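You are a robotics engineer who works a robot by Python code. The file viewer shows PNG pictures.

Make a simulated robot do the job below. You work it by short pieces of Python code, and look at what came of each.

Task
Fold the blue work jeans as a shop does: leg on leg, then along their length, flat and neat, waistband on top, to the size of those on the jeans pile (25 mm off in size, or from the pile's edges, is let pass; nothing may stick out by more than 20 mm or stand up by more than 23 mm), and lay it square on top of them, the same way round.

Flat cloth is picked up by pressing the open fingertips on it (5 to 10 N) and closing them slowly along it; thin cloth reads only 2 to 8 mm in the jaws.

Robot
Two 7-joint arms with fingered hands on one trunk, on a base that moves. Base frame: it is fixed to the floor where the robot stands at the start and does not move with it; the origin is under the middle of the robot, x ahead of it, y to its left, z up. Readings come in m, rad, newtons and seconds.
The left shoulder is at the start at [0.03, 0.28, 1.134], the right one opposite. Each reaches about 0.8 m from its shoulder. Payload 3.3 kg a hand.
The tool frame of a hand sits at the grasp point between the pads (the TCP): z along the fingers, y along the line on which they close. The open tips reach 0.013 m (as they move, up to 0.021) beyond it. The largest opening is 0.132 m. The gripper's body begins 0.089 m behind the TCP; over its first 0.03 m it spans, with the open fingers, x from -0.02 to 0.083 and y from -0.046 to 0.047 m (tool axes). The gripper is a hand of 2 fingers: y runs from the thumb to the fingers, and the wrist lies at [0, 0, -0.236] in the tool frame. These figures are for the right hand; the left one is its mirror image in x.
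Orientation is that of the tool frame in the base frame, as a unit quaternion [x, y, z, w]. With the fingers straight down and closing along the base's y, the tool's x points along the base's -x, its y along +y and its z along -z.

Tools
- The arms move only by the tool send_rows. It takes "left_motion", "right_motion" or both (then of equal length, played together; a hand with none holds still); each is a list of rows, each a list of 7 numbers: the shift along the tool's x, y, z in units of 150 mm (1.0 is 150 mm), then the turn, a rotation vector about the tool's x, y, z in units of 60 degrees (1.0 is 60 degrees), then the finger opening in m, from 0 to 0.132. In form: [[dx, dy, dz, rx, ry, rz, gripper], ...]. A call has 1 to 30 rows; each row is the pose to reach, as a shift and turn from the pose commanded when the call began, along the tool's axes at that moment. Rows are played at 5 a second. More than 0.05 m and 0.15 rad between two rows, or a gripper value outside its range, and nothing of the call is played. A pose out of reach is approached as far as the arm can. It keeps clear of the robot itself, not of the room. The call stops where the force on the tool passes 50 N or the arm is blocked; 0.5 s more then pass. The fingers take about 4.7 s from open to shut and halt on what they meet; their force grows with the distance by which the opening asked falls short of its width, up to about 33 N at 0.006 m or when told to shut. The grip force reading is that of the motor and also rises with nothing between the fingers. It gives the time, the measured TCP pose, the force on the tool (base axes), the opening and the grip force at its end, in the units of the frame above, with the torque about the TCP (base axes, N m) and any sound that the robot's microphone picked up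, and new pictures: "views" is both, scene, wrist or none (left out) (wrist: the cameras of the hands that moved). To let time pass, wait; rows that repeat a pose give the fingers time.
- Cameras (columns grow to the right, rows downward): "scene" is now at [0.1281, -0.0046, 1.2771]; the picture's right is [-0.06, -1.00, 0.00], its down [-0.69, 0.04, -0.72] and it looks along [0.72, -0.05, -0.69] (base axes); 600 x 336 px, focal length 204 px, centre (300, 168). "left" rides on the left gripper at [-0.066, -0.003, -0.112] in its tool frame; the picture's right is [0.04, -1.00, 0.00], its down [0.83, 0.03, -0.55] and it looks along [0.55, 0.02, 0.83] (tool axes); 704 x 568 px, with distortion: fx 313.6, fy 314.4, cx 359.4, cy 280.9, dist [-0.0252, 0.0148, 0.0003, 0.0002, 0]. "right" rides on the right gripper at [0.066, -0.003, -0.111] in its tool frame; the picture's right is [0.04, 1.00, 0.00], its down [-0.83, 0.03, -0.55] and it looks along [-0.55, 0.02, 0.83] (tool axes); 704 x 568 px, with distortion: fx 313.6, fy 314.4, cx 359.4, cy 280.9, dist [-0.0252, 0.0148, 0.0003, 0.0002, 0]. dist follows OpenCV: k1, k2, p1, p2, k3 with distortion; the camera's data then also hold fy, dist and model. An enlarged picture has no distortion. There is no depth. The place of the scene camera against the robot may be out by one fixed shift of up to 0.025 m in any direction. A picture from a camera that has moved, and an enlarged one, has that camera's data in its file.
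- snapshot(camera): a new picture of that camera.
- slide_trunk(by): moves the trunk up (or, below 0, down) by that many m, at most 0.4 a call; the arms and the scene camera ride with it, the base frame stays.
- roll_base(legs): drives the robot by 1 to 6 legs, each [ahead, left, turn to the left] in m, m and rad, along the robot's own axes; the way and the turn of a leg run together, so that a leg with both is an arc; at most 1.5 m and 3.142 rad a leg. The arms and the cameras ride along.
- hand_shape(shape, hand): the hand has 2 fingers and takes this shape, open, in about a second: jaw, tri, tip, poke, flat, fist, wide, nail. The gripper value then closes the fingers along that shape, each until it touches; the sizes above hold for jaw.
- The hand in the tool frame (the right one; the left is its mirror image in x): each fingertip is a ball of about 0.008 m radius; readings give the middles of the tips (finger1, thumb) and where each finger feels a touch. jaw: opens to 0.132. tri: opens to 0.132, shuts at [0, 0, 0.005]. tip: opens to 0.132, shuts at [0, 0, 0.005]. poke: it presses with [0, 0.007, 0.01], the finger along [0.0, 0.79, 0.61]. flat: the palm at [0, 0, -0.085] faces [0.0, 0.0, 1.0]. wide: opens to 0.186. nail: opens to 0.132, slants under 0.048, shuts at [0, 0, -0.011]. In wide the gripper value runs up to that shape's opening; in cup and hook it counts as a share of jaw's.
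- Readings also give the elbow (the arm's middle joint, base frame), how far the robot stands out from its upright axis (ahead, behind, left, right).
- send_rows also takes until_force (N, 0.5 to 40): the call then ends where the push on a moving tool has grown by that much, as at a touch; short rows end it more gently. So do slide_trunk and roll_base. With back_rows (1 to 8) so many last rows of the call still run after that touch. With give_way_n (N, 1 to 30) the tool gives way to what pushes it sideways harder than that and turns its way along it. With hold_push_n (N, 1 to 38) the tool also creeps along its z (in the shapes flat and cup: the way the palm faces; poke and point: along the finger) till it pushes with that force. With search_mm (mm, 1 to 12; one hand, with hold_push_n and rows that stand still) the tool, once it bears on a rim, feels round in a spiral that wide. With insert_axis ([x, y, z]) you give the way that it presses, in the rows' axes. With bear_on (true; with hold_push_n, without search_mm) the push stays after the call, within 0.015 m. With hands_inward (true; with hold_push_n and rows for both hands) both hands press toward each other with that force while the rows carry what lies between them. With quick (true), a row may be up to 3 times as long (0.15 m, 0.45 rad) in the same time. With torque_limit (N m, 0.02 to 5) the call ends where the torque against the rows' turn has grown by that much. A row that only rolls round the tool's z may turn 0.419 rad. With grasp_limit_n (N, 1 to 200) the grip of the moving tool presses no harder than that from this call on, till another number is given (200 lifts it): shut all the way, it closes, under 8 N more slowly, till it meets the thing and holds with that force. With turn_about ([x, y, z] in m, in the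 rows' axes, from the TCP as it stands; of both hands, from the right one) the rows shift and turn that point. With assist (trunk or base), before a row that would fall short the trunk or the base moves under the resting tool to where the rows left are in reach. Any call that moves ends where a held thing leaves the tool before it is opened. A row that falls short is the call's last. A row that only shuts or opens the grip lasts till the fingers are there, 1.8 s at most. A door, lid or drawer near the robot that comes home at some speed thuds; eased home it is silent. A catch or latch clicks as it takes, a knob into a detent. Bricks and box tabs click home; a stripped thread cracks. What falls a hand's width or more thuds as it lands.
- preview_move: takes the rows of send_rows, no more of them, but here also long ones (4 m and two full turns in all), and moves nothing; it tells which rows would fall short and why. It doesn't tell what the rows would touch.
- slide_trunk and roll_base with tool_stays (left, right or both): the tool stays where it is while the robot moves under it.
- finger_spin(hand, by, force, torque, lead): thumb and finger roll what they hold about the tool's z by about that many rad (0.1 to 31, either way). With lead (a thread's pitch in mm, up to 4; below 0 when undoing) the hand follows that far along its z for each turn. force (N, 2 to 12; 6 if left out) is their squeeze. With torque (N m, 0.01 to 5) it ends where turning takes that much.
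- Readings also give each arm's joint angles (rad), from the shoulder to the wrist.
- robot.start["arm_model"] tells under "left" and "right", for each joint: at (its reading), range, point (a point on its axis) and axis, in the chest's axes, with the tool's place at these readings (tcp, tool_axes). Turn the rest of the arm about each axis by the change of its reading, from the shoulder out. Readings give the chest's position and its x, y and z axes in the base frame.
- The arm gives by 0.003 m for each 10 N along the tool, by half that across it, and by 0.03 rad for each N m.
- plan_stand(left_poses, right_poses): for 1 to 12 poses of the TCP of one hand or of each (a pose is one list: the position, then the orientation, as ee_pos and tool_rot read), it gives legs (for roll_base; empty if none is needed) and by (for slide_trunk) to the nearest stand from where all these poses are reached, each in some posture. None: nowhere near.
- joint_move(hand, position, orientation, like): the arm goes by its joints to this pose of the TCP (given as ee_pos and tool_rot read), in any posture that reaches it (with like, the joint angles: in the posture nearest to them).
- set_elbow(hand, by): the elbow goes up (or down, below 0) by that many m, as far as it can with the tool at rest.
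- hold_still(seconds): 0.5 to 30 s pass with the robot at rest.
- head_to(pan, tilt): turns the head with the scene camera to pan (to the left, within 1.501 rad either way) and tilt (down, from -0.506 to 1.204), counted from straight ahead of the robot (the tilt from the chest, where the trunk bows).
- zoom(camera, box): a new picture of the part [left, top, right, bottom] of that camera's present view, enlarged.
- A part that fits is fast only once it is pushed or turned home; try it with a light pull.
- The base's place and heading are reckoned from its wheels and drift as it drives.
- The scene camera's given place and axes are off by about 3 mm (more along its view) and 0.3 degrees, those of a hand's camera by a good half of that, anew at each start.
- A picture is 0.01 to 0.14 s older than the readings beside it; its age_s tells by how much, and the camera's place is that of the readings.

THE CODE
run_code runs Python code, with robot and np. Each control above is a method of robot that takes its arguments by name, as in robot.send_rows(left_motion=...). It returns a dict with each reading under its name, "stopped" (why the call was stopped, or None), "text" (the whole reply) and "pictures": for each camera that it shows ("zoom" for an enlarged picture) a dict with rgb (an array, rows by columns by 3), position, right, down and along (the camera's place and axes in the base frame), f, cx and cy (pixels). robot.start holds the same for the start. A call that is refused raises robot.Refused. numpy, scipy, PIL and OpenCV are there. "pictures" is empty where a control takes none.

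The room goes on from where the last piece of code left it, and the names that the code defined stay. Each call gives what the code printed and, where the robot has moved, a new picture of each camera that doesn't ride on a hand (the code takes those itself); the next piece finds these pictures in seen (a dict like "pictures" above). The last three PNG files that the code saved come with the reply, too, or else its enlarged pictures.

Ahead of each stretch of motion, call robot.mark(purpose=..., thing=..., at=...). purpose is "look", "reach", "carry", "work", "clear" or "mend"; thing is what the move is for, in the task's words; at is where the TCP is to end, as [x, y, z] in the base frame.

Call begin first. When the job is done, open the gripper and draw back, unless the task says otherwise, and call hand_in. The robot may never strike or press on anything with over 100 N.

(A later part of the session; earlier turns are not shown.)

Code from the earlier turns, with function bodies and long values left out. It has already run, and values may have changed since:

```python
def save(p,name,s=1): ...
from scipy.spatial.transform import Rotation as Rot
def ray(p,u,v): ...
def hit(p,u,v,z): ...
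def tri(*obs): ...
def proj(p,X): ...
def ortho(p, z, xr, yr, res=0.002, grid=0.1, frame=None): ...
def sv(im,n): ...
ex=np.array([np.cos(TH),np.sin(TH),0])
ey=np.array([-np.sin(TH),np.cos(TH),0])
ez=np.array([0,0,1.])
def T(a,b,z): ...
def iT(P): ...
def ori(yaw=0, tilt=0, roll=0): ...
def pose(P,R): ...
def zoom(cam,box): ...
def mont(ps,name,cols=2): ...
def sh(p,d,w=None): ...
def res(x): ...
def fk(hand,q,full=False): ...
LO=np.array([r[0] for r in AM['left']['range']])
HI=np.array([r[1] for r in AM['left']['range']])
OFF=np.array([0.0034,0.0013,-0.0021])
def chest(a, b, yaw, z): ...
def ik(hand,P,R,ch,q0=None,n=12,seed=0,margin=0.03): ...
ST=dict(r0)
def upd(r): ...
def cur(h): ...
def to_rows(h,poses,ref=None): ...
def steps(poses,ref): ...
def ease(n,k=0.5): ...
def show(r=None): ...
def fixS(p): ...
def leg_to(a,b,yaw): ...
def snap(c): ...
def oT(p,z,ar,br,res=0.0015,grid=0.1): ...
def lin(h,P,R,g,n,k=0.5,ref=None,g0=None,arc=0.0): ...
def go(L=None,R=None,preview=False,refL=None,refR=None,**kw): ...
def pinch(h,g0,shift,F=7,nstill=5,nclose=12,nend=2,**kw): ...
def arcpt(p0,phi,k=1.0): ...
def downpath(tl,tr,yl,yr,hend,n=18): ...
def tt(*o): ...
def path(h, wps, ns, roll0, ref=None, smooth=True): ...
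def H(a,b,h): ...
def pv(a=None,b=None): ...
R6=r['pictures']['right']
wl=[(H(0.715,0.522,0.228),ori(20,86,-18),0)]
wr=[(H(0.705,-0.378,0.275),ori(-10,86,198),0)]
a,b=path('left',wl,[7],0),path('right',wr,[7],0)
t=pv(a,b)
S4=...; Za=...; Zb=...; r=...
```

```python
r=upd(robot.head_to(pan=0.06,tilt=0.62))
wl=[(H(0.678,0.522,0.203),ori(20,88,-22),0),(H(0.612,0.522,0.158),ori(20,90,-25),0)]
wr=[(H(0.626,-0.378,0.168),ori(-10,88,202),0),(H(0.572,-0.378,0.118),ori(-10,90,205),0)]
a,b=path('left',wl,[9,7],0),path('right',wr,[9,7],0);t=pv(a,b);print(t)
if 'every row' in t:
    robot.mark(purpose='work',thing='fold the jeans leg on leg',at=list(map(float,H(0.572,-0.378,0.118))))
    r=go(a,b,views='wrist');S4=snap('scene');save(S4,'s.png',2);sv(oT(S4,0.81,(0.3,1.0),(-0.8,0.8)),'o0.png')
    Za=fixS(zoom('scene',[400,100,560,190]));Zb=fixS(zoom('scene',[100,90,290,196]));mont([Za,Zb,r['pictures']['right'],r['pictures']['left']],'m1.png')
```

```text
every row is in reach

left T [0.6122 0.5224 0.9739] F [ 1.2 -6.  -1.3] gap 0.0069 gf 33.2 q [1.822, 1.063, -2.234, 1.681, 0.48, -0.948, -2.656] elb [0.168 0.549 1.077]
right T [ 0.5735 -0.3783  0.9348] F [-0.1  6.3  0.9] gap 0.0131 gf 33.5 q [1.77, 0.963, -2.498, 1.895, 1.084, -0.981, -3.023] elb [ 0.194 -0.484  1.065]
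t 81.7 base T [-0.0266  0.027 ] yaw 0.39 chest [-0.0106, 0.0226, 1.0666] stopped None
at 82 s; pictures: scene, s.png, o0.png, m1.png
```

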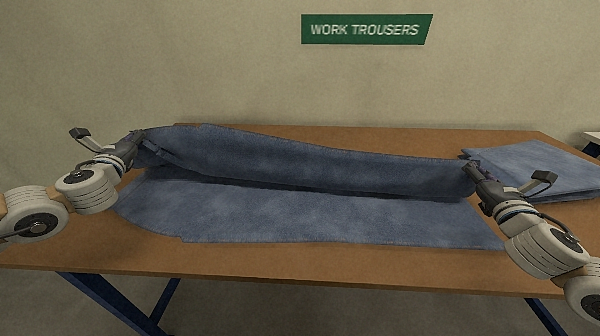

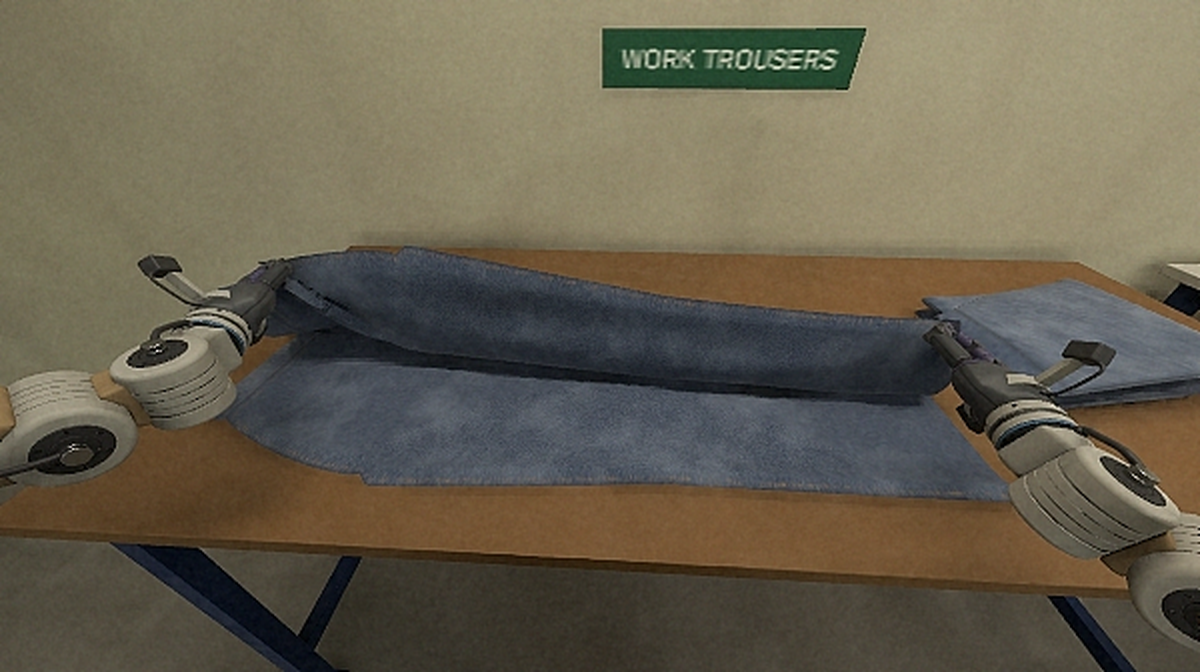

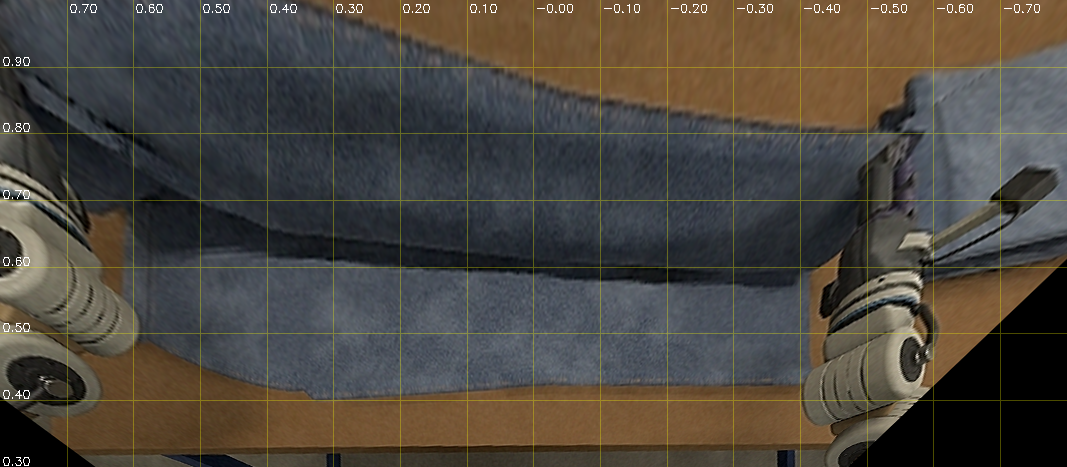

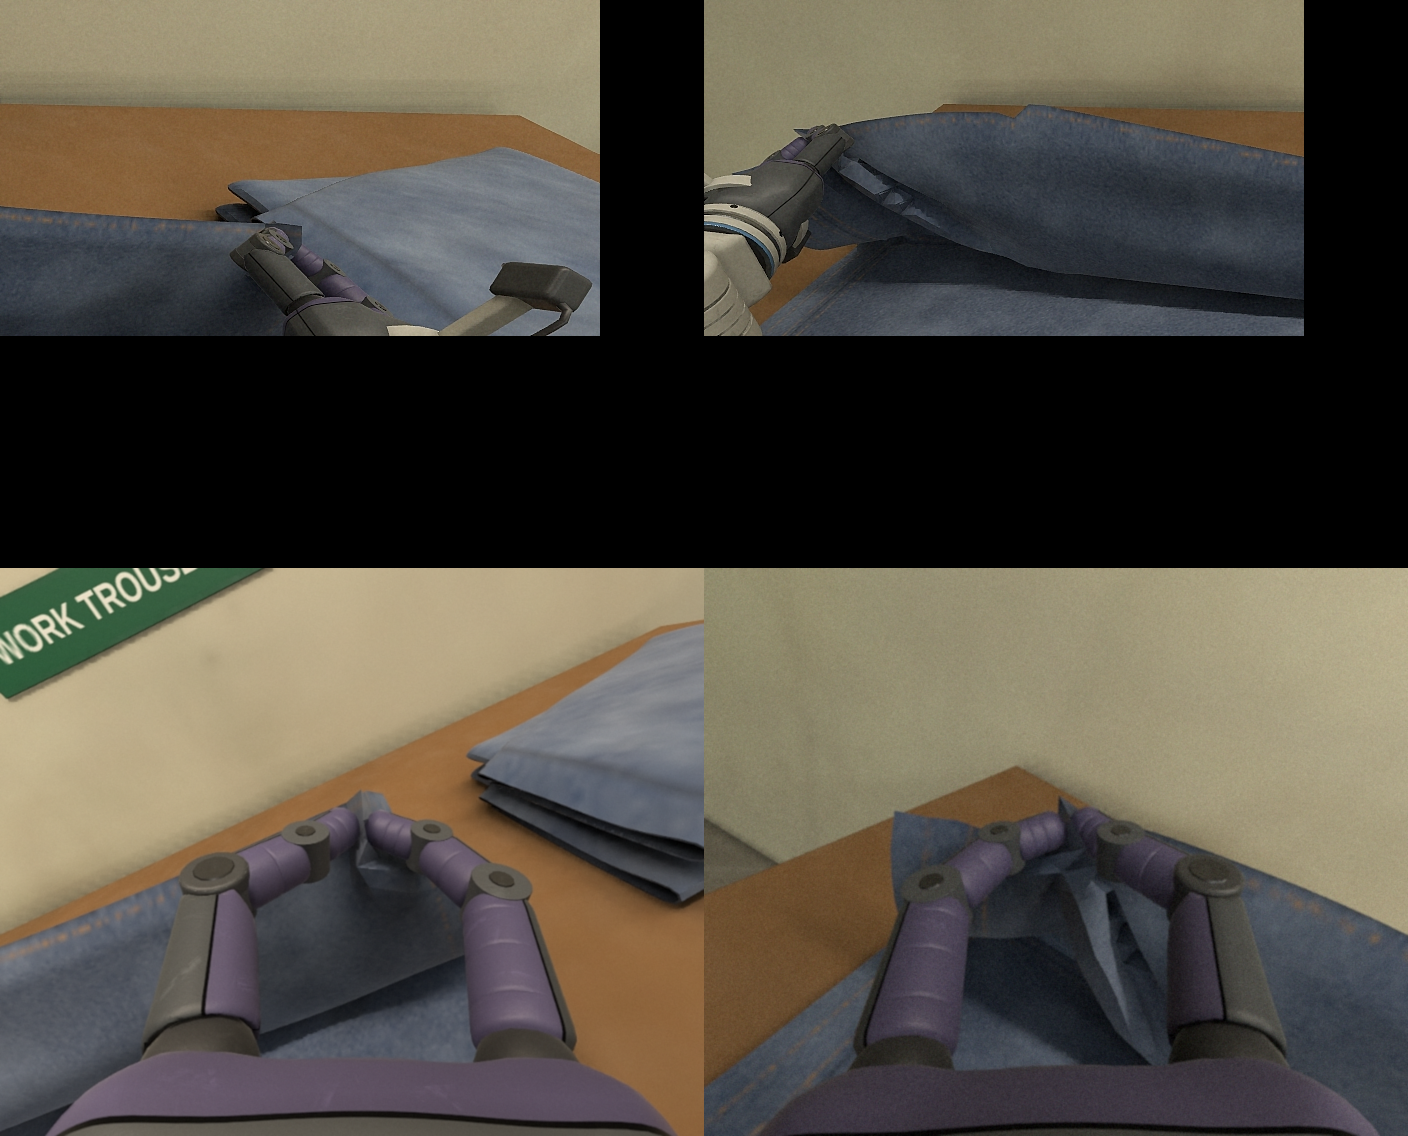

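```python
from scipy.optimize import minimize
def chest_now(dz=0,da=0,db=0):
    C_=np.array(ST['chest axes']).T;return np.array(ST['chest position'])+dz*ez+da*ex+db*ey+Rot.from_euler('z',ST['robot x, y, heading'][2]).apply(OFF),C_
def swtw(R,R0_):
    q=(R*R0_.inv()).as_quat();q=q*np.sign(q[3]);p=q[:3]@(-ey);tw=2*np.arctan2(p,q[3]);sw=2*np.arccos(min(1,np.hypot(p,q[3])));return np.degrees(tw),np.degrees(sw)
G0={'left':ori(20,42,0),'right':ori(-10,47,180)}
for h in G0: print(h,swtw(cur(h)[1],G0[h]))
def best(h,P,ch,swmax):
    cp_,C_=ch
    def FK(q):
        p,r,pts,_=fk(h,q,True);return cp_+C_@p,Rot.from_matrix(C_@r),cp_+pts@C_.T
    cons=[{'type':'eq','fun':lambda q:10*(FK(q)[0]-P)},{'type':'ineq','fun':lambda q:(swmax-swtw(FK(q)[1],G0[h])[1])/57},{'type':'ineq','fun':lambda q:10*(FK(q)[2][5][2]-0.895)}]
    s=minimize(lambda q:-swtw(FK(q)[1],G0[h])[0]/57,np.clip(ST[h+'_joint angles'],LO+0.06,HI-0.06),bounds=list(zip(LO+0.05,HI-0.05)),constraints=cons,method='SLSQP',options={'maxiter':80})
    p,R,pts=FK(s.x);return s.success,np.round(swtw(R,G0[h])),s.x.round(2),'wrist',iT(pts[5]).round(2),'elb',iT(pts[3]).round(2),'zdir',iT(R.apply([0,0,1])).round(2)
for dz in (0,-0.1,-0.2):
    for sw in (25,45):
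        print(dz,sw,'L',*best('left',H(0.70,0.522,0.228),chest_now(dz),sw));print('      R',*best('right',H(0.69,-0.378,0.27),chest_now(dz),sw))
o,d=ray(S4,201,125);print('notch',iT(o+d*(0.335-o@ey)/(d@ey)))
```

```text
left (np.float64(52.499679669373165), np.float64(11.896497825566357))
right (np.float64(46.19679383298185), np.float64(17.93230964833866))
0 25 L True [97. 25.] [ 1.4   0.25 -2.52  0.15  0.28 -1.02 -1.36] wrist [0.54 0.41 0.91] elb [0.28 0.36 0.97] zdir [0.67 0.48 0.56]
      R True [99. 25.] [ 1.39  0.11 -2.52  0.08  0.43 -1.18 -1.72] wrist [ 0.55 -0.28  0.92] elb [ 0.29 -0.27  0.97] zdir [ 0.58 -0.44  0.69]
0 45 L True [108.  45.] [ 1.46  0.21 -2.52  0.2   0.05 -1.08 -0.82] wrist [0.55 0.39 0.92] elb [0.29 0.35 0.99] zdir [0.64 0.56 0.53]
      R True [109.  45.] [ 1.48  0.06 -2.52  0.19  0.08 -1.3  -1.07] wrist [ 0.56 -0.25  0.93] elb [ 0.3  -0.26  0.99] zdir [ 0.54 -0.53  0.66]
-0.1 25 L True [104.  25.] [ 1.58  0.24 -2.52  0.17  0.2  -1.02 -1.35] wrist [0.56 0.4  0.9 ] elb [0.3  0.36 0.92] zdir [0.59 0.51 0.63]
      R True [105.  25.] [ 1.56  0.11 -2.52  0.1   0.4  -1.13 -1.7 ] wrist [ 0.57 -0.28  0.91] elb [ 0.3  -0.27  0.91] zdir [ 0.51 -0.42  0.75]
-0.1 45 L True [115.  45.] [ 1.61  0.21 -2.52  0.2   0.05 -1.05 -0.83] wrist [0.56 0.39 0.9 ] elb [0.3  0.35 0.93] zdir [0.57 0.55 0.61]
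      R True [114.  45.] [ 1.64  0.07 -2.52  0.19  0.09 -1.24 -1.1 ] wrist [ 0.58 -0.26  0.92] elb [ 0.31 -0.26  0.94] zdir [ 0.48 -0.51  0.71]
-0.2 25 L True [105.  25.] [ 1.78  0.22 -2.52  0.2   0.03 -0.93 -1.35] wrist [0.57 0.4  0.9 ] elb [0.3  0.35 0.88] zdir [0.56 0.53 0.63]
      R True [106.  25.] [ 1.75  0.14 -2.52  0.14  0.34 -1.01 -1.67] wrist [ 0.57 -0.29  0.9 ] elb [ 0.31 -0.28  0.87] zdir [ 0.49 -0.39  0.78]
-0.2 45 L True [116.  45.] [ 1.78  0.22 -2.52  0.2   0.02 -0.93 -0.88] wrist [0.57 0.4  0.89] elb [0.3  0.35 0.88] zdir [0.56 0.53 0.63]
      R True [114.  45.] [ 1.8   0.09 -2.52  0.19  0.11 -1.09 -1.16] wrist [ 0.58 -0.27  0.91] elb [ 0.31 -0.26  0.88] zdir [ 0.48 -0.47  0.74]
notch [0.62569476 0.335      1.00461877]
at 82 s; pictures: none, as the robot has not moved
```

```python
def best2(h,P,ch,swmax,wz=0.897,q0=None):
    cp_,C_=ch
    def FK(q):
        p,r,pts,_=fk(h,q,True);return cp_+C_@p,Rot.from_matrix(C_@r),cp_+pts@C_.T
    cons=[{'type':'eq','fun':lambda q:10*(FK(q)[0]-P)},{'type':'ineq','fun':lambda q:(swmax-swtw(FK(q)[1],G0[h])[1])/57},{'type':'ineq','fun':lambda q:10*(FK(q)[2][5][2]-wz)}]
    lo=LO+0.12;hi=HI-0.12;lo[3]=0.4
    s=minimize(lambda q:-swtw(FK(q)[1],G0[h])[0]/57,np.clip(ST[h+'_joint angles'] if q0 is None else q0,lo+0.01,hi-0.01),bounds=list(zip(lo,hi)),constraints=cons,method='SLSQP',options={'maxiter':100})
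    p,R,pts=FK(s.x);rel=R*G0[h].inv()
    print(h,s.success,np.round(swtw(R,G0[h])),s.x.round(2),'wrist',iT(pts[5]).round(2),'elb',iT(pts[3]).round(2),'z',iT(R.apply([0,0,1])).round(2),'h',iT(rel.apply(-ex)).round(2),'n',iT(rel.apply(ez)).round(2))
    return R
for sw in (25,40,55):
  print(sw)
  for (al,hl,ar,hr) in ((0.612,0.158,0.572,0.118),(0.63,0.18,0.59,0.145),(0.66,0.20,0.61,0.17)):
    best2('left',H(al,0.522,hl),chest_now(),sw);best2('right',H(ar,-0.378,hr),chest_now(),sw)
```

```text
25
left True [79. 25.] [ 1.47  0.72 -2.29  1.22  1.35 -1.12 -2.73] wrist [0.42 0.41 0.9 ] elb [0.24 0.48 1.01] z [0.81 0.49 0.33] h [-0.16 -0.42 -0.89] n [-0.98 -0.02  0.19]
right True [53. 25.] [ 1.62  1.07 -2.45  1.7   1.13 -0.45 -2.88] wrist [ 0.34 -0.4   0.9 ] elb [ 0.17 -0.5   1.04] z [0.98 0.11 0.16] h [-0.62  0.08 -0.78] n [-0.73 -0.42  0.54]
left True [86. 25.] [ 1.43  0.59 -2.25  0.96  1.28 -1.16 -2.63] wrist [0.46 0.39 0.9 ] elb [0.26 0.45 0.99] z [0.73 0.54 0.42] h [-0.03 -0.41 -0.91] n [-0.99 -0.1   0.08]
right True [61. 25.] [ 1.59  0.93 -2.45  1.6   1.3  -0.6  -2.88] wrist [ 0.36 -0.38  0.9 ] elb [ 0.2  -0.48  1.03] z [0.96 0.01 0.27] h [-0.51  0.19 -0.84] n [-0.82 -0.38  0.42]
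left True [93. 25.] [ 1.37  0.43 -2.18  0.56  0.99 -1.11 -2.3 ] wrist [0.5  0.39 0.9 ] elb [0.27 0.41 0.97] z [0.66 0.56 0.5 ] h [ 0.08 -0.4  -0.91] n [-0.99 -0.13 -0.03]
right True [68. 25.] [ 1.5   0.85 -2.31  1.45  1.35 -0.63 -2.88] wrist [ 0.39 -0.37  0.9 ] elb [ 0.22 -0.46  1.01] z [ 0.93 -0.05  0.38] h [-0.41  0.24 -0.88] n [-0.88 -0.35  0.31]
40
left True [90. 40.] [ 1.09  0.62 -1.49  1.12  1.35 -0.8  -2.88] wrist [0.44 0.38 0.9 ] elb [0.23 0.45 0.93] z [0.73 0.6  0.33] h [ 0.01 -0.64 -0.77] n [-1.   -0.03  0.01]
right True [59. 40.] [ 1.43  0.94 -2.21  1.77  1.35 -0.8  -2.88] wrist [ 0.34 -0.34  0.9 ] elb [ 0.2  -0.48  1.01] z [ 0.97 -0.16  0.16] h [-0.55  0.49 -0.68] n [-0.83 -0.42  0.37]
left True [101.  40.] [ 1.32  0.32 -2.04  0.49  1.07 -1.3  -2.32] wrist [0.51 0.35 0.9 ] elb [0.28 0.37 0.96] z [0.51 0.75 0.42] h [ 0.25 -0.58 -0.78] n [-0.95 -0.28 -0.1 ]
right True [66. 40.] [ 1.34  0.9  -2.06  1.64  1.35 -0.73 -2.88] wrist [ 0.37 -0.34  0.9 ] elb [ 0.21 -0.47  0.99] z [ 0.95 -0.17  0.27] h [-0.46  0.49 -0.74] n [-0.87 -0.41  0.27]
left True [110.  40.] [ 1.48  0.22 -2.34  0.4   0.   -1.39 -1.1 ] wrist [0.54 0.35 0.9 ] elb [0.29 0.35 1.  ] z [0.49 0.71 0.5 ] h [ 0.34 -0.61 -0.72] n [-0.94 -0.21 -0.27]
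right True [73. 40.] [ 1.26  0.8  -1.89  1.47  1.35 -0.67 -2.88] wrist [ 0.4  -0.33  0.9 ] elb [ 0.22 -0.45  0.97] z [ 0.9  -0.21  0.38] h [-0.35  0.52 -0.78] n [-0.91 -0.38  0.16]
55
left True [113.  55.] [ 1.11 -0.03 -0.34  0.4   1.27  0.11 -2.88] wrist [0.5  0.33 0.9 ] elb [0.28 0.29 0.94] z [0.48 0.82 0.33] h [ 0.36 -0.77 -0.52] n [-0.93 -0.27 -0.25]
right True [65. 55.] [ 1.12  0.9  -1.75  1.77  1.35 -0.8  -2.88] wrist [ 0.35 -0.31  0.9 ] elb [ 0.19 -0.47  0.96] z [ 0.95 -0.27  0.16] h [-0.47  0.69 -0.55] n [-0.87 -0.44  0.2 ]
left True [128.  55.] [ 1.45  0.19 -2.13  0.4   0.   -1.53 -0.85] wrist [0.55 0.32 0.9 ] elb [0.29 0.34 0.99] z [0.35 0.84 0.42] h [ 0.5  -0.76 -0.41] n [-0.83 -0.31 -0.46]
right True [73. 55.] [ 1.06  0.82 -1.62  1.63  1.35 -0.71 -2.88] wrist [ 0.37 -0.31  0.9 ] elb [ 0.2  -0.45  0.94] z [ 0.92 -0.3   0.27] h [-0.38  0.7  -0.6 ] n [-0.9  -0.42  0.09]
left True [124.  55.] [ 1.48  0.22 -2.34  0.4   0.   -1.39 -0.66] wrist [0.54 0.35 0.9 ] elb [0.29 0.35 1.  ] z [0.49 0.71 0.5 ] h [ 0.37 -0.81 -0.45] n [-0.85 -0.09 -0.52]
right True [82. 55.] [ 1.02  0.67 -1.46  1.43  1.35 -0.61 -2.88] wrist [ 0.41 -0.29  0.9 ] elb [ 0.22 -0.41  0.92] z [ 0.86 -0.36  0.38] h [-0.26  0.73 -0.63] n [-0.93 -0.36 -0.04]
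at 82 s; pictures: none, as the robot has not moved
```

```python
for swl,swr in ((38,32),(32,28),(26,22)):
    RLt=best2('left',H(0.625,0.522,0.193),chest_now(),swl,0.905);RRt=best2('right',H(0.585,-0.376,0.15),chest_now(),swr,0.905)
    a,b=lin('left',H(0.625,0.522,0.193),RLt,0,12),lin('right',H(0.585,-0.376,0.15),RRt,0,12);t=pv(a,b);print(steps(a,cur('left')),t)
    if 'every row' in t: break
```

```text
left False [101.  38.] [ 1.51  0.42 -2.37  0.79  0.94 -1.56 -2.11] wrist [0.5  0.35 0.9 ] elb [0.28 0.41 1.01] z [0.53 0.73 0.44] h [ 0.24 -0.56 -0.8 ] n [-0.96 -0.26 -0.1 ]
right True [62. 32.] [ 1.55  0.92 -2.36  1.68  1.35 -0.71 -2.88] wrist [ 0.36 -0.36  0.9 ] elb [ 0.21 -0.48  1.02] z [ 0.96 -0.08  0.26] h [-0.51  0.34 -0.79] n [-0.84 -0.4   0.36]
(np.float64(0.0039735897966942995), 0.10017524858812334) every row is in reach
at 82 s; pictures: scene
```

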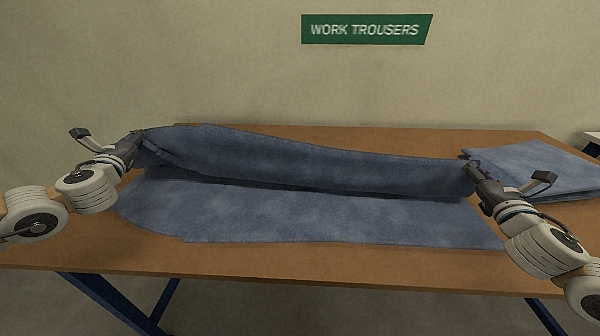

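```python
r=go(a,b,views='wrist');S4=snap('scene');save(S4,'s.png',2)
Za=fixS(zoom('scene',[380,110,560,230]));Zb=fixS(zoom('scene',[100,90,290,196]));mont([Za,Zb,r['pictures']['right'],r['pictures']['left']],'m1.png')
```

```text
left T [0.6264 0.5207 1.0076] F [ 0.8 -5.4 -1.9] gap 0.0071 gf 33.1 q [1.391, 0.379, -2.196, 0.627, 1.121, -1.395, -2.337] elb [0.272 0.393 0.978]
right T [ 0.5851 -0.3764  0.9641] F [0.2 6.3 0.9] gap 0.0131 gf 33.2 q [1.401, 0.981, -2.108, 1.698, 1.248, -0.632, -2.941] elb [ 0.186 -0.484  1.007]
t 85.0 base T [-0.0266  0.027 ] yaw 0.39 chest [-0.0095, 0.022, 1.066] stopped None
at 85 s; pictures: scene, s.png, m1.png
```

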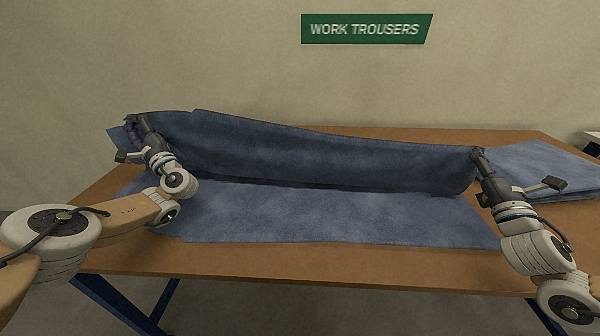

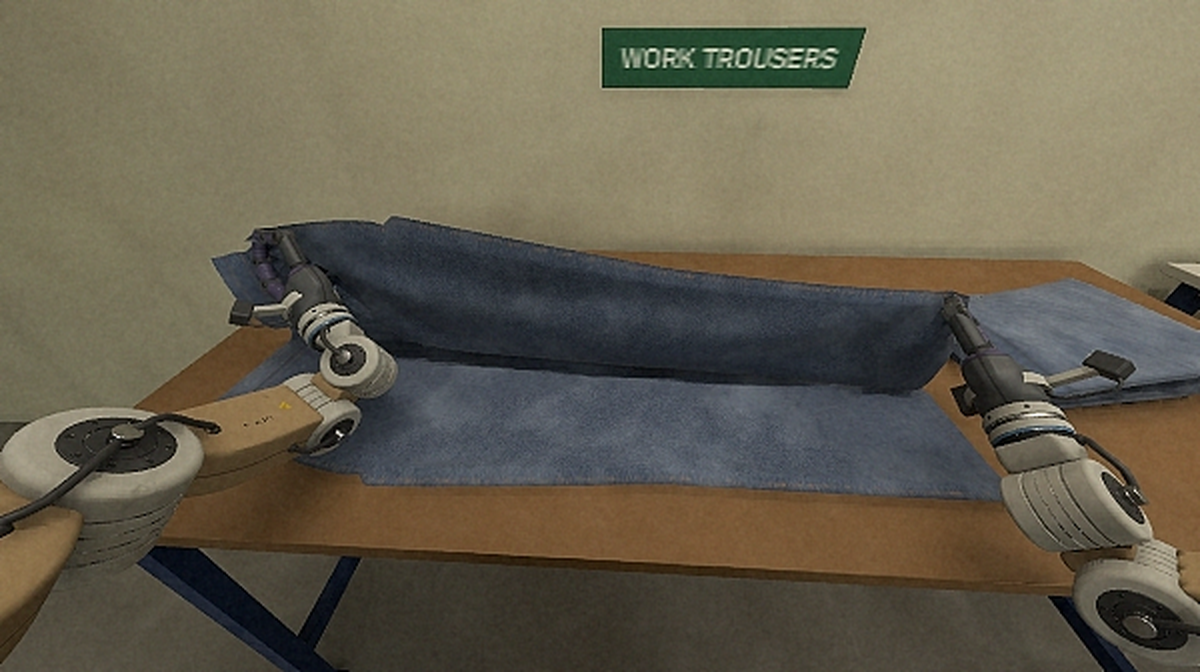

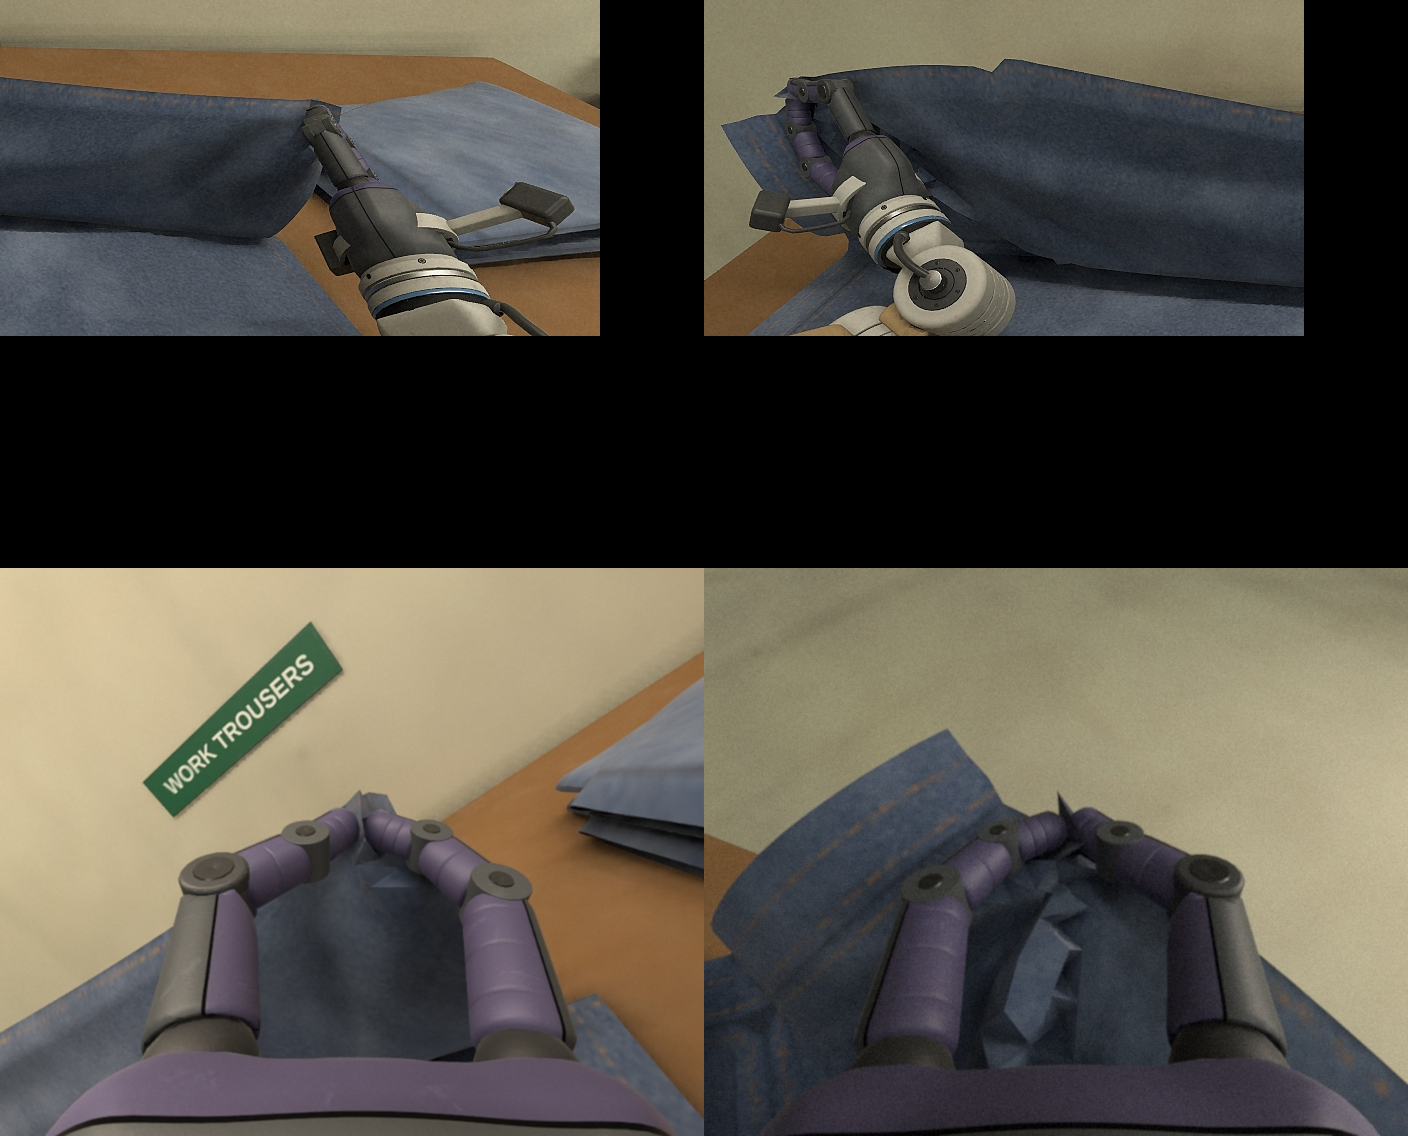

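```python
def atb(p,u,v,b):
    o,d=ray(p,u,v);return iT(o+d*(b-o@ey)/(d@ey)).round(3)
for b_ in (0.335,0.345,0.355): print('notch',atb(Zb,995-704,70,b_))
for u,v in ((1030-704,253),(1060-704,264),(1300-704,285)):print(iT(hit(Zb,u,v,0.84)).round(3))
print(iT(hit(Za,265,237,0.83)).round(3), iT(hit(Za,265,237,0.81)).round(3))
sv(oT(S4,0.81,(0.3,1.0),(-0.8,0.8)),'o0.png')
```

```text
notch [0.607 0.335 1.047]
notch [0.623 0.345 1.041]
notch [0.639 0.355 1.035]
[0.644 0.383 0.84 ]
[0.628 0.345 0.84 ]
[0.608 0.102 0.84 ]
[ 0.583 -0.378  0.83 ] [ 0.606 -0.399  0.81 ]
at 85 s; pictures: o0.png
```

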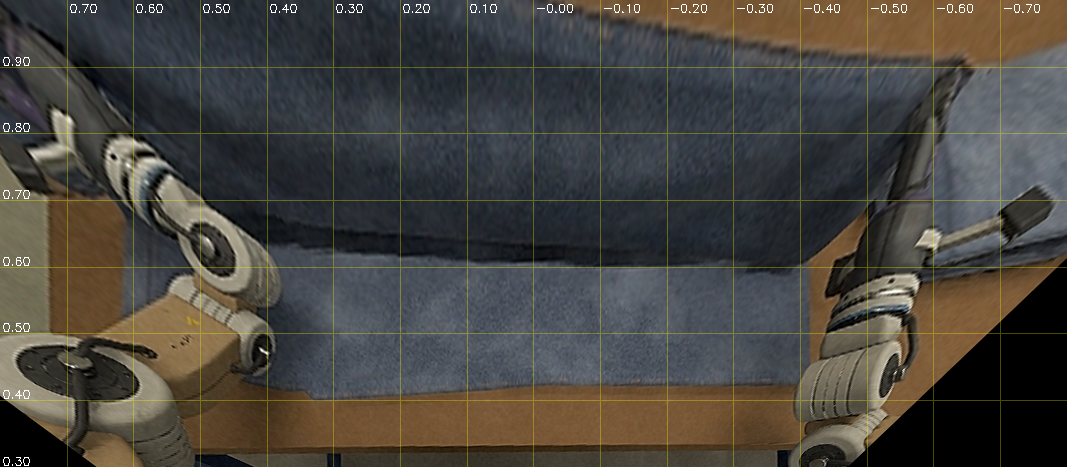

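```python
PLt=H(0.54,0.518,0.078);PRt=H(0.533,-0.374,0.072)
for swl,swr in ((35,28),(28,25),(22,20)):
    RLt=best2('left',PLt,chest_now(),swl,0.885);RRt=best2('right',PRt,chest_now(),swr,0.885)
    a,b=lin('left',PLt,RLt,0,14),lin('right',PRt,RRt,0,14);t=pv(a,b);print(steps(a,cur('left')),t)
    print(np.round([iT(p[0]-0.236*p[1].apply([0,0,1])) for p in a[::3]],3))
    if 'every row' in t: break
```

```text
left False [85. 48.] [ 1.42  0.35 -2.43  0.78  1.35 -1.89 -2.88] wrist [0.47 0.32 0.88] elb [0.28 0.39 0.98] z [0.4  0.88 0.27] h [ 0.08 -0.49 -0.87] n [-0.79 -0.56  0.24]
right True [42. 28.] [ 1.64  1.22 -2.45  1.89  0.94 -0.41 -2.88] wrist [ 0.3  -0.41  0.89] elb [ 0.13 -0.52  1.04] z [ 0.99  0.15 -0.02] h [-0.75  0.07 -0.65] n [-0.61 -0.46  0.65]
(np.float64(0.013036653260837503), 0.046719415597455606) every row is in reach

[[0.498 0.349 0.9  ]
 [0.485 0.34  0.886]
 [0.47  0.33  0.868]
 [0.456 0.32  0.849]
 [0.447 0.313 0.834]]
at 85 s; pictures: scene
```

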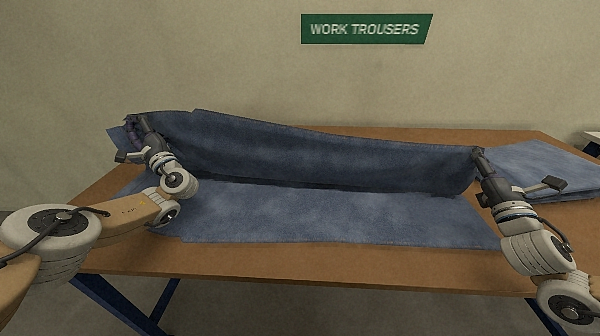

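```python
for yaw,ro in ((45,-45),(35,-45),(35,-35),(25,-40),(25,-30),(15,-35)):
    R=ori(yaw,91,ro);a=lin('left',PLt,R,0,14);print('L',yaw,ro,np.round(swtw(R,G0['left'])),pv(a,None)[:170].strip())
for yaw,tl,ro in ((-10,90,35),(0,90,35),(0,90,25),(-10,85,25),(-20,85,35),(-10,90,45),(-10,80,20)):
    R=ori(yaw,tl,180+ro);b=lin('right',PRt,R,0,14);print('R',yaw,tl,ro,np.round(swtw(R,G0['right'])),pv(None,b)[:170].strip())
```

```text
L 45 -45 [66. 40.] every row is in reach
L 35 -45 [63. 34.] every row is in reach
L 35 -35 [59. 28.] every row is in reach
L 25 -40 [59. 26.] left hand would fall short: row 11, 12, 13, 14 (row 11: joint 3, 5 at its end (1 is at the shoulder); short by 0.005 m and 0.035 rad; another posture of the arm reaches t
L 25 -30 [56. 18.] left hand would fall short: row 11, 12, 13, 14 (row 11: joint 3, 5 at its end (1 is at the shoulder); short by 0.006 m and 0.035 rad; another posture of the arm reaches t
L 15 -35 [56. 19.] every row is in reach
R -10 90 35 [48. 28.] right hand would fall short: row 9, 10, 11, 12, 13, 14 (row 9: joint 3, 5, 7 at its end (1 is at the shoulder); short by 0.009 m and 0.017 rad; another posture of the arm
R 0 90 35 [45. 29.] every row is in reach
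R 0 90 25 [45. 20.] right hand would fall short: row 11, 12, 13, 14 (row 11: joint 3, 7 at its end (1 is at the shoulder); short by 0.007 m and 0.035 rad; another posture of the arm reaches
R -10 85 25 [41. 19.] right hand would fall short: row 9, 10, 11, 12, 13, 14 (row 9: joint 3, 7 at its end (1 is at the shoulder); short by 0.007 m and 0.052 rad; another posture of the arm re
R -20 85 35 [45. 32.] right hand would fall short: row 7, 8, 9, 10, 11, 12, 13, 14 (row 7: joint 5, 7 at its end (1 is at the shoulder); short by 0.01 m and 0.035 rad; another posture of the a
R -10 90 45 [49. 38.] every row is in reach
R -10 80 20 [36. 15.] right hand would fall short: row 11, 12, 13, 14 (row 11: joint 3, 7 at its end (1 is at the shoulder); short by 0.007 m and 0.052 rad; another posture of the arm reaches
at 85 s; pictures: scene
```

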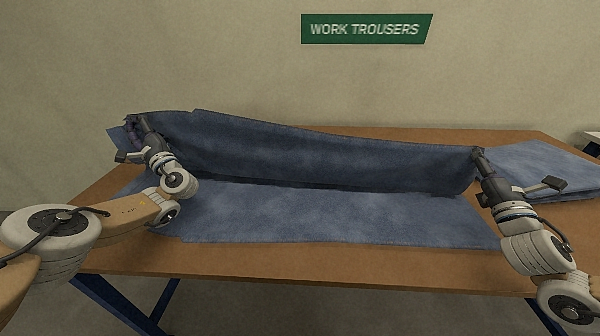

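```python
def joints_world(h,q=None):
    cp_,C_=chest_now();p,r_,pts,_=fk(h,ST[h+'_joint angles'] if q is None else q,True);return np.array([iT(cp_+C_@x) for x in pts])
print(joints_world('left')[3:].round(3))
a=lin('left',PLt,ori(35,91,-45),0,14);b=lin('right',PRt,ori(0,90,215),0,14)
print(np.round([iT(p[0]-0.236*p[1].apply([0,0,1])) for p in a[::3]],3))
r=go(a,b,views='wrist',until_force=8);print(joints_world('left')[3:].round(3));S4=snap('scene');save(S4,'s.png',2)
Za=fixS(zoom('scene',[380,130,560,250]));Zb=fixS(zoom('scene',[100,120,290,226]));mont([Za,Zb,r['pictures']['right'],r['pictures']['left']],'m1.png')
sv(oT(S4,0.81,(0.3,1.0),(-0.8,0.8)),'o0.png')
```

```text
[[0.278 0.392 0.976]
 [0.45  0.388 0.874]
 [0.502 0.35  0.903]
 [0.531 0.389 0.928]]
[[0.494 0.351 0.901]
 [0.459 0.356 0.896]
 [0.416 0.364 0.891]
 [0.377 0.373 0.89 ]
 [0.352 0.381 0.89 ]]
left T [0.5392 0.5196 0.895 ] F [ 0.7 -1.8 -0.6] gap 0.0071 gf 14.4 q [1.777, 0.756, -2.269, 1.747, -1.119, -1.604, -0.614] elb [0.234 0.49  1.077]
right T [ 0.5323 -0.3747  0.8886] F [0.4 3.4 1.5] gap 0.0131 gf 33.1 q [1.381, 1.164, -2.185, 1.936, 1.086, -0.6, -3.0] elb [ 0.14  -0.514  1.014]
t 93.3 base T [-0.0266  0.027 ] yaw 0.39 chest [-0.0108, 0.0221, 1.0661] stopped None
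[[0.238 0.489 1.075]
 [0.354 0.374 0.96 ]
 [0.347 0.383 0.89 ]
 [0.392 0.415 0.892]]
at 94 s; pictures: scene, s.png, m1.png, o0.png
```

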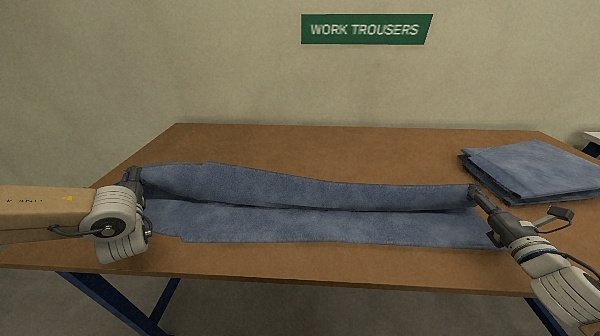

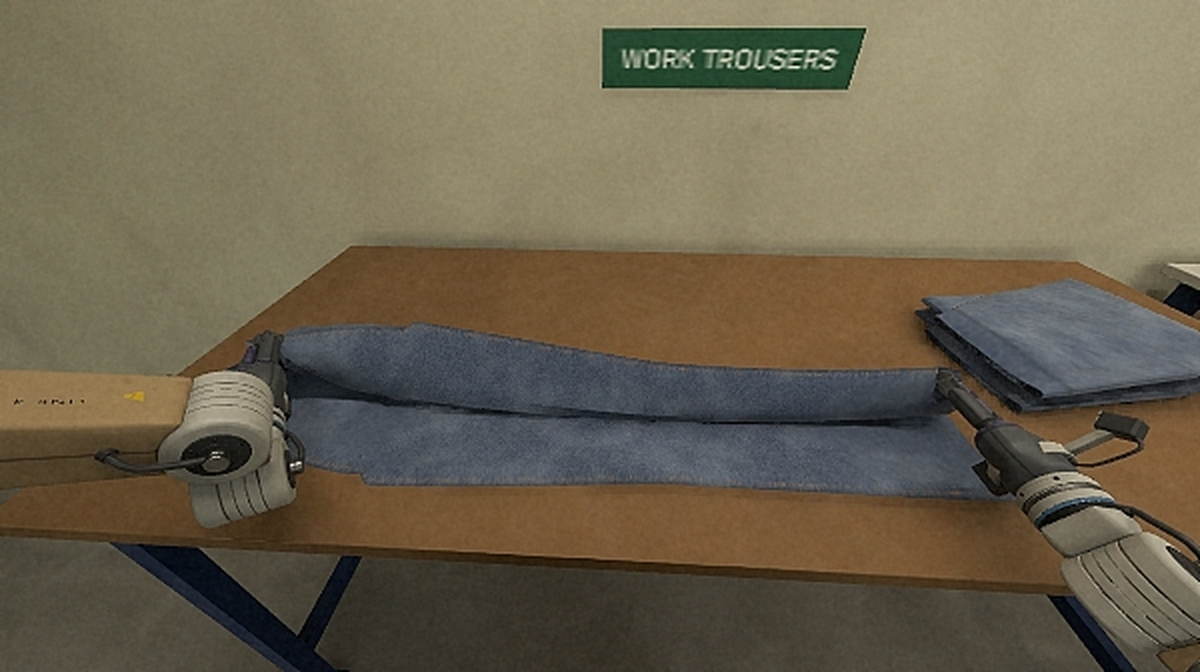

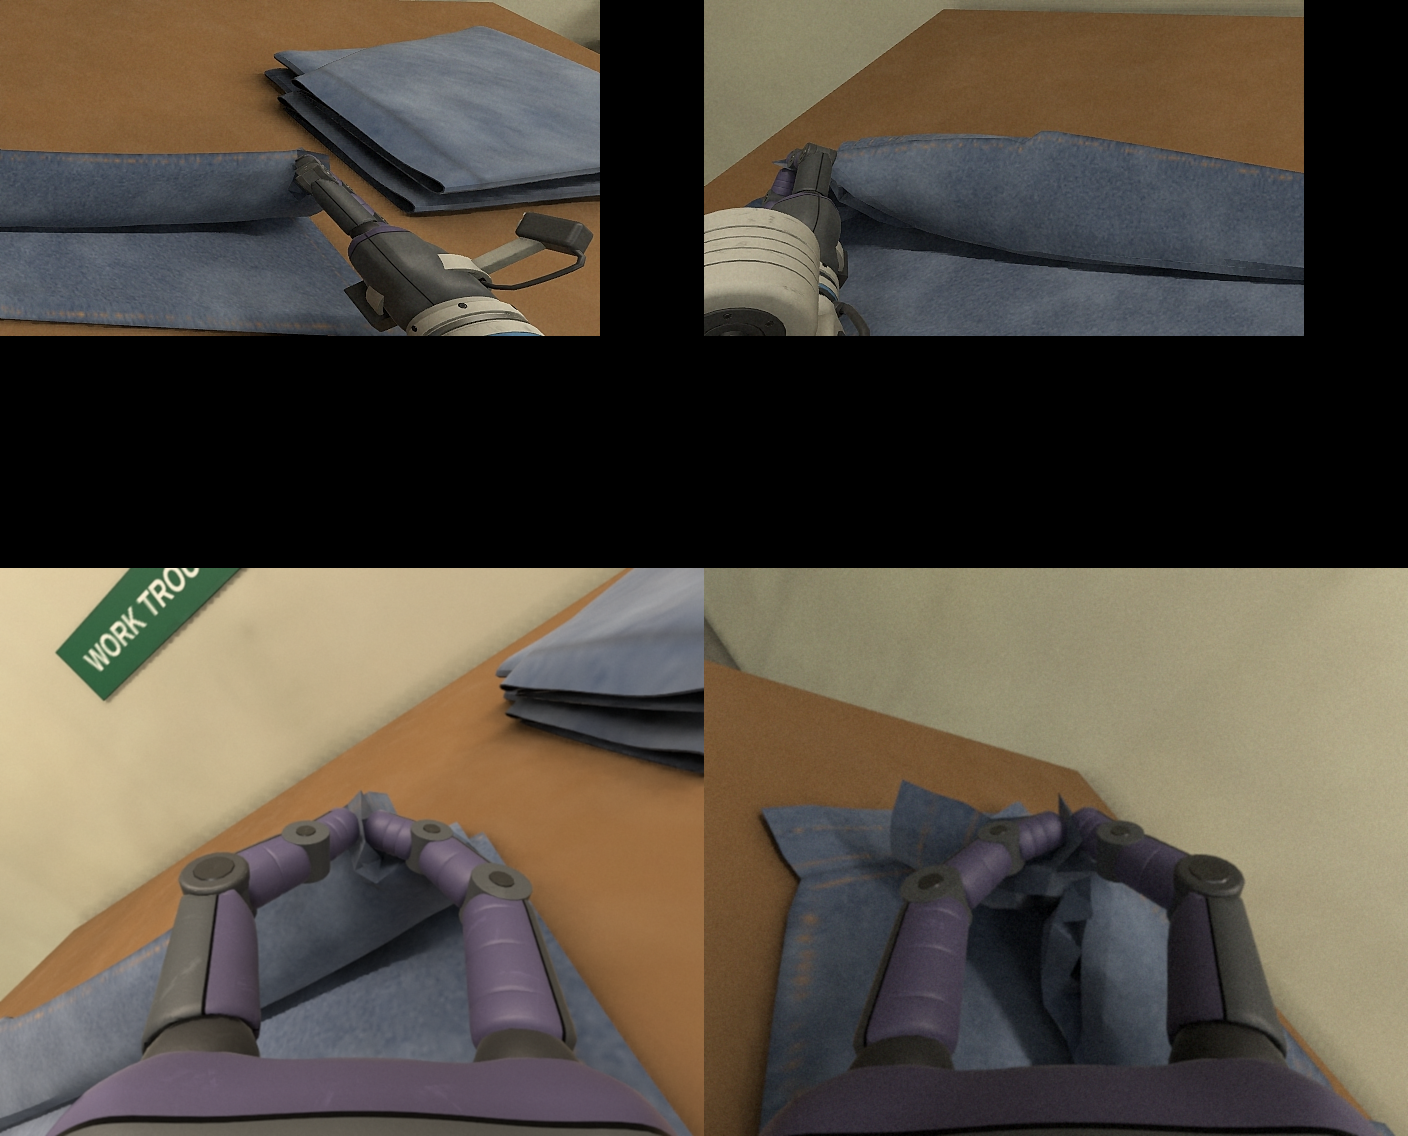

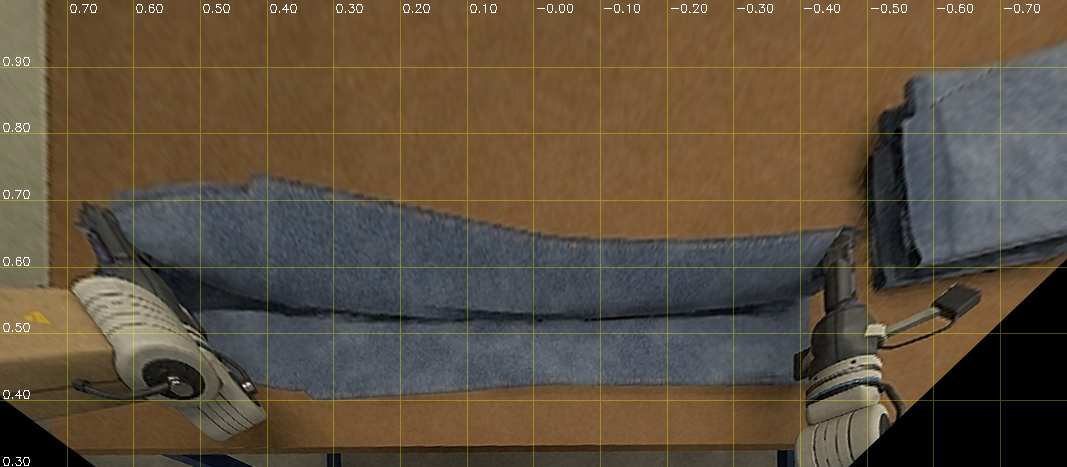

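```python
PL,RL=cur('left');PR,RR=cur('right')
a=lin('left',H(0.515,0.528,0.08),RL,0,5);b=lin('right',H(0.518,-0.383,0.076),RR,0,5);t=pv(a,b);print(t)
r=go(a,b,views='wrist',until_force=6);S4=snap('scene');save(S4,'s.png',2)
Za=fixS(zoom('scene',[380,130,560,250]));Zb=fixS(zoom('scene',[100,120,290,226]));mont([Za,Zb,r['pictures']['right'],r['pictures']['left']],'m1.png')
sv(oT(S4,0.81,(0.3,1.0),(-0.8,0.8)),'o0.png')
```

```text
every row is in reach

left T [0.5148 0.5259 0.8959] F [ 1.9 -5.5 -1. ] gap 0.0064 gf 33.2 q [1.752, 0.859, -2.211, 1.857, -1.127, -1.679, -0.661] elb [0.214 0.512 1.071]
right T [ 0.5182 -0.3815  0.8912] F [-0.1  7.1  1.1] gap 0.0131 gf 33.3 q [1.408, 1.208, -2.238, 1.984, 1.11, -0.578, -3.016] elb [ 0.129 -0.52   1.02 ]
t 95.1 base T [-0.0266  0.027 ] yaw 0.39 chest [-0.0109, 0.0221, 1.0666] stopped None
at 96 s; pictures: scene, s.png, m1.png, o0.png
```

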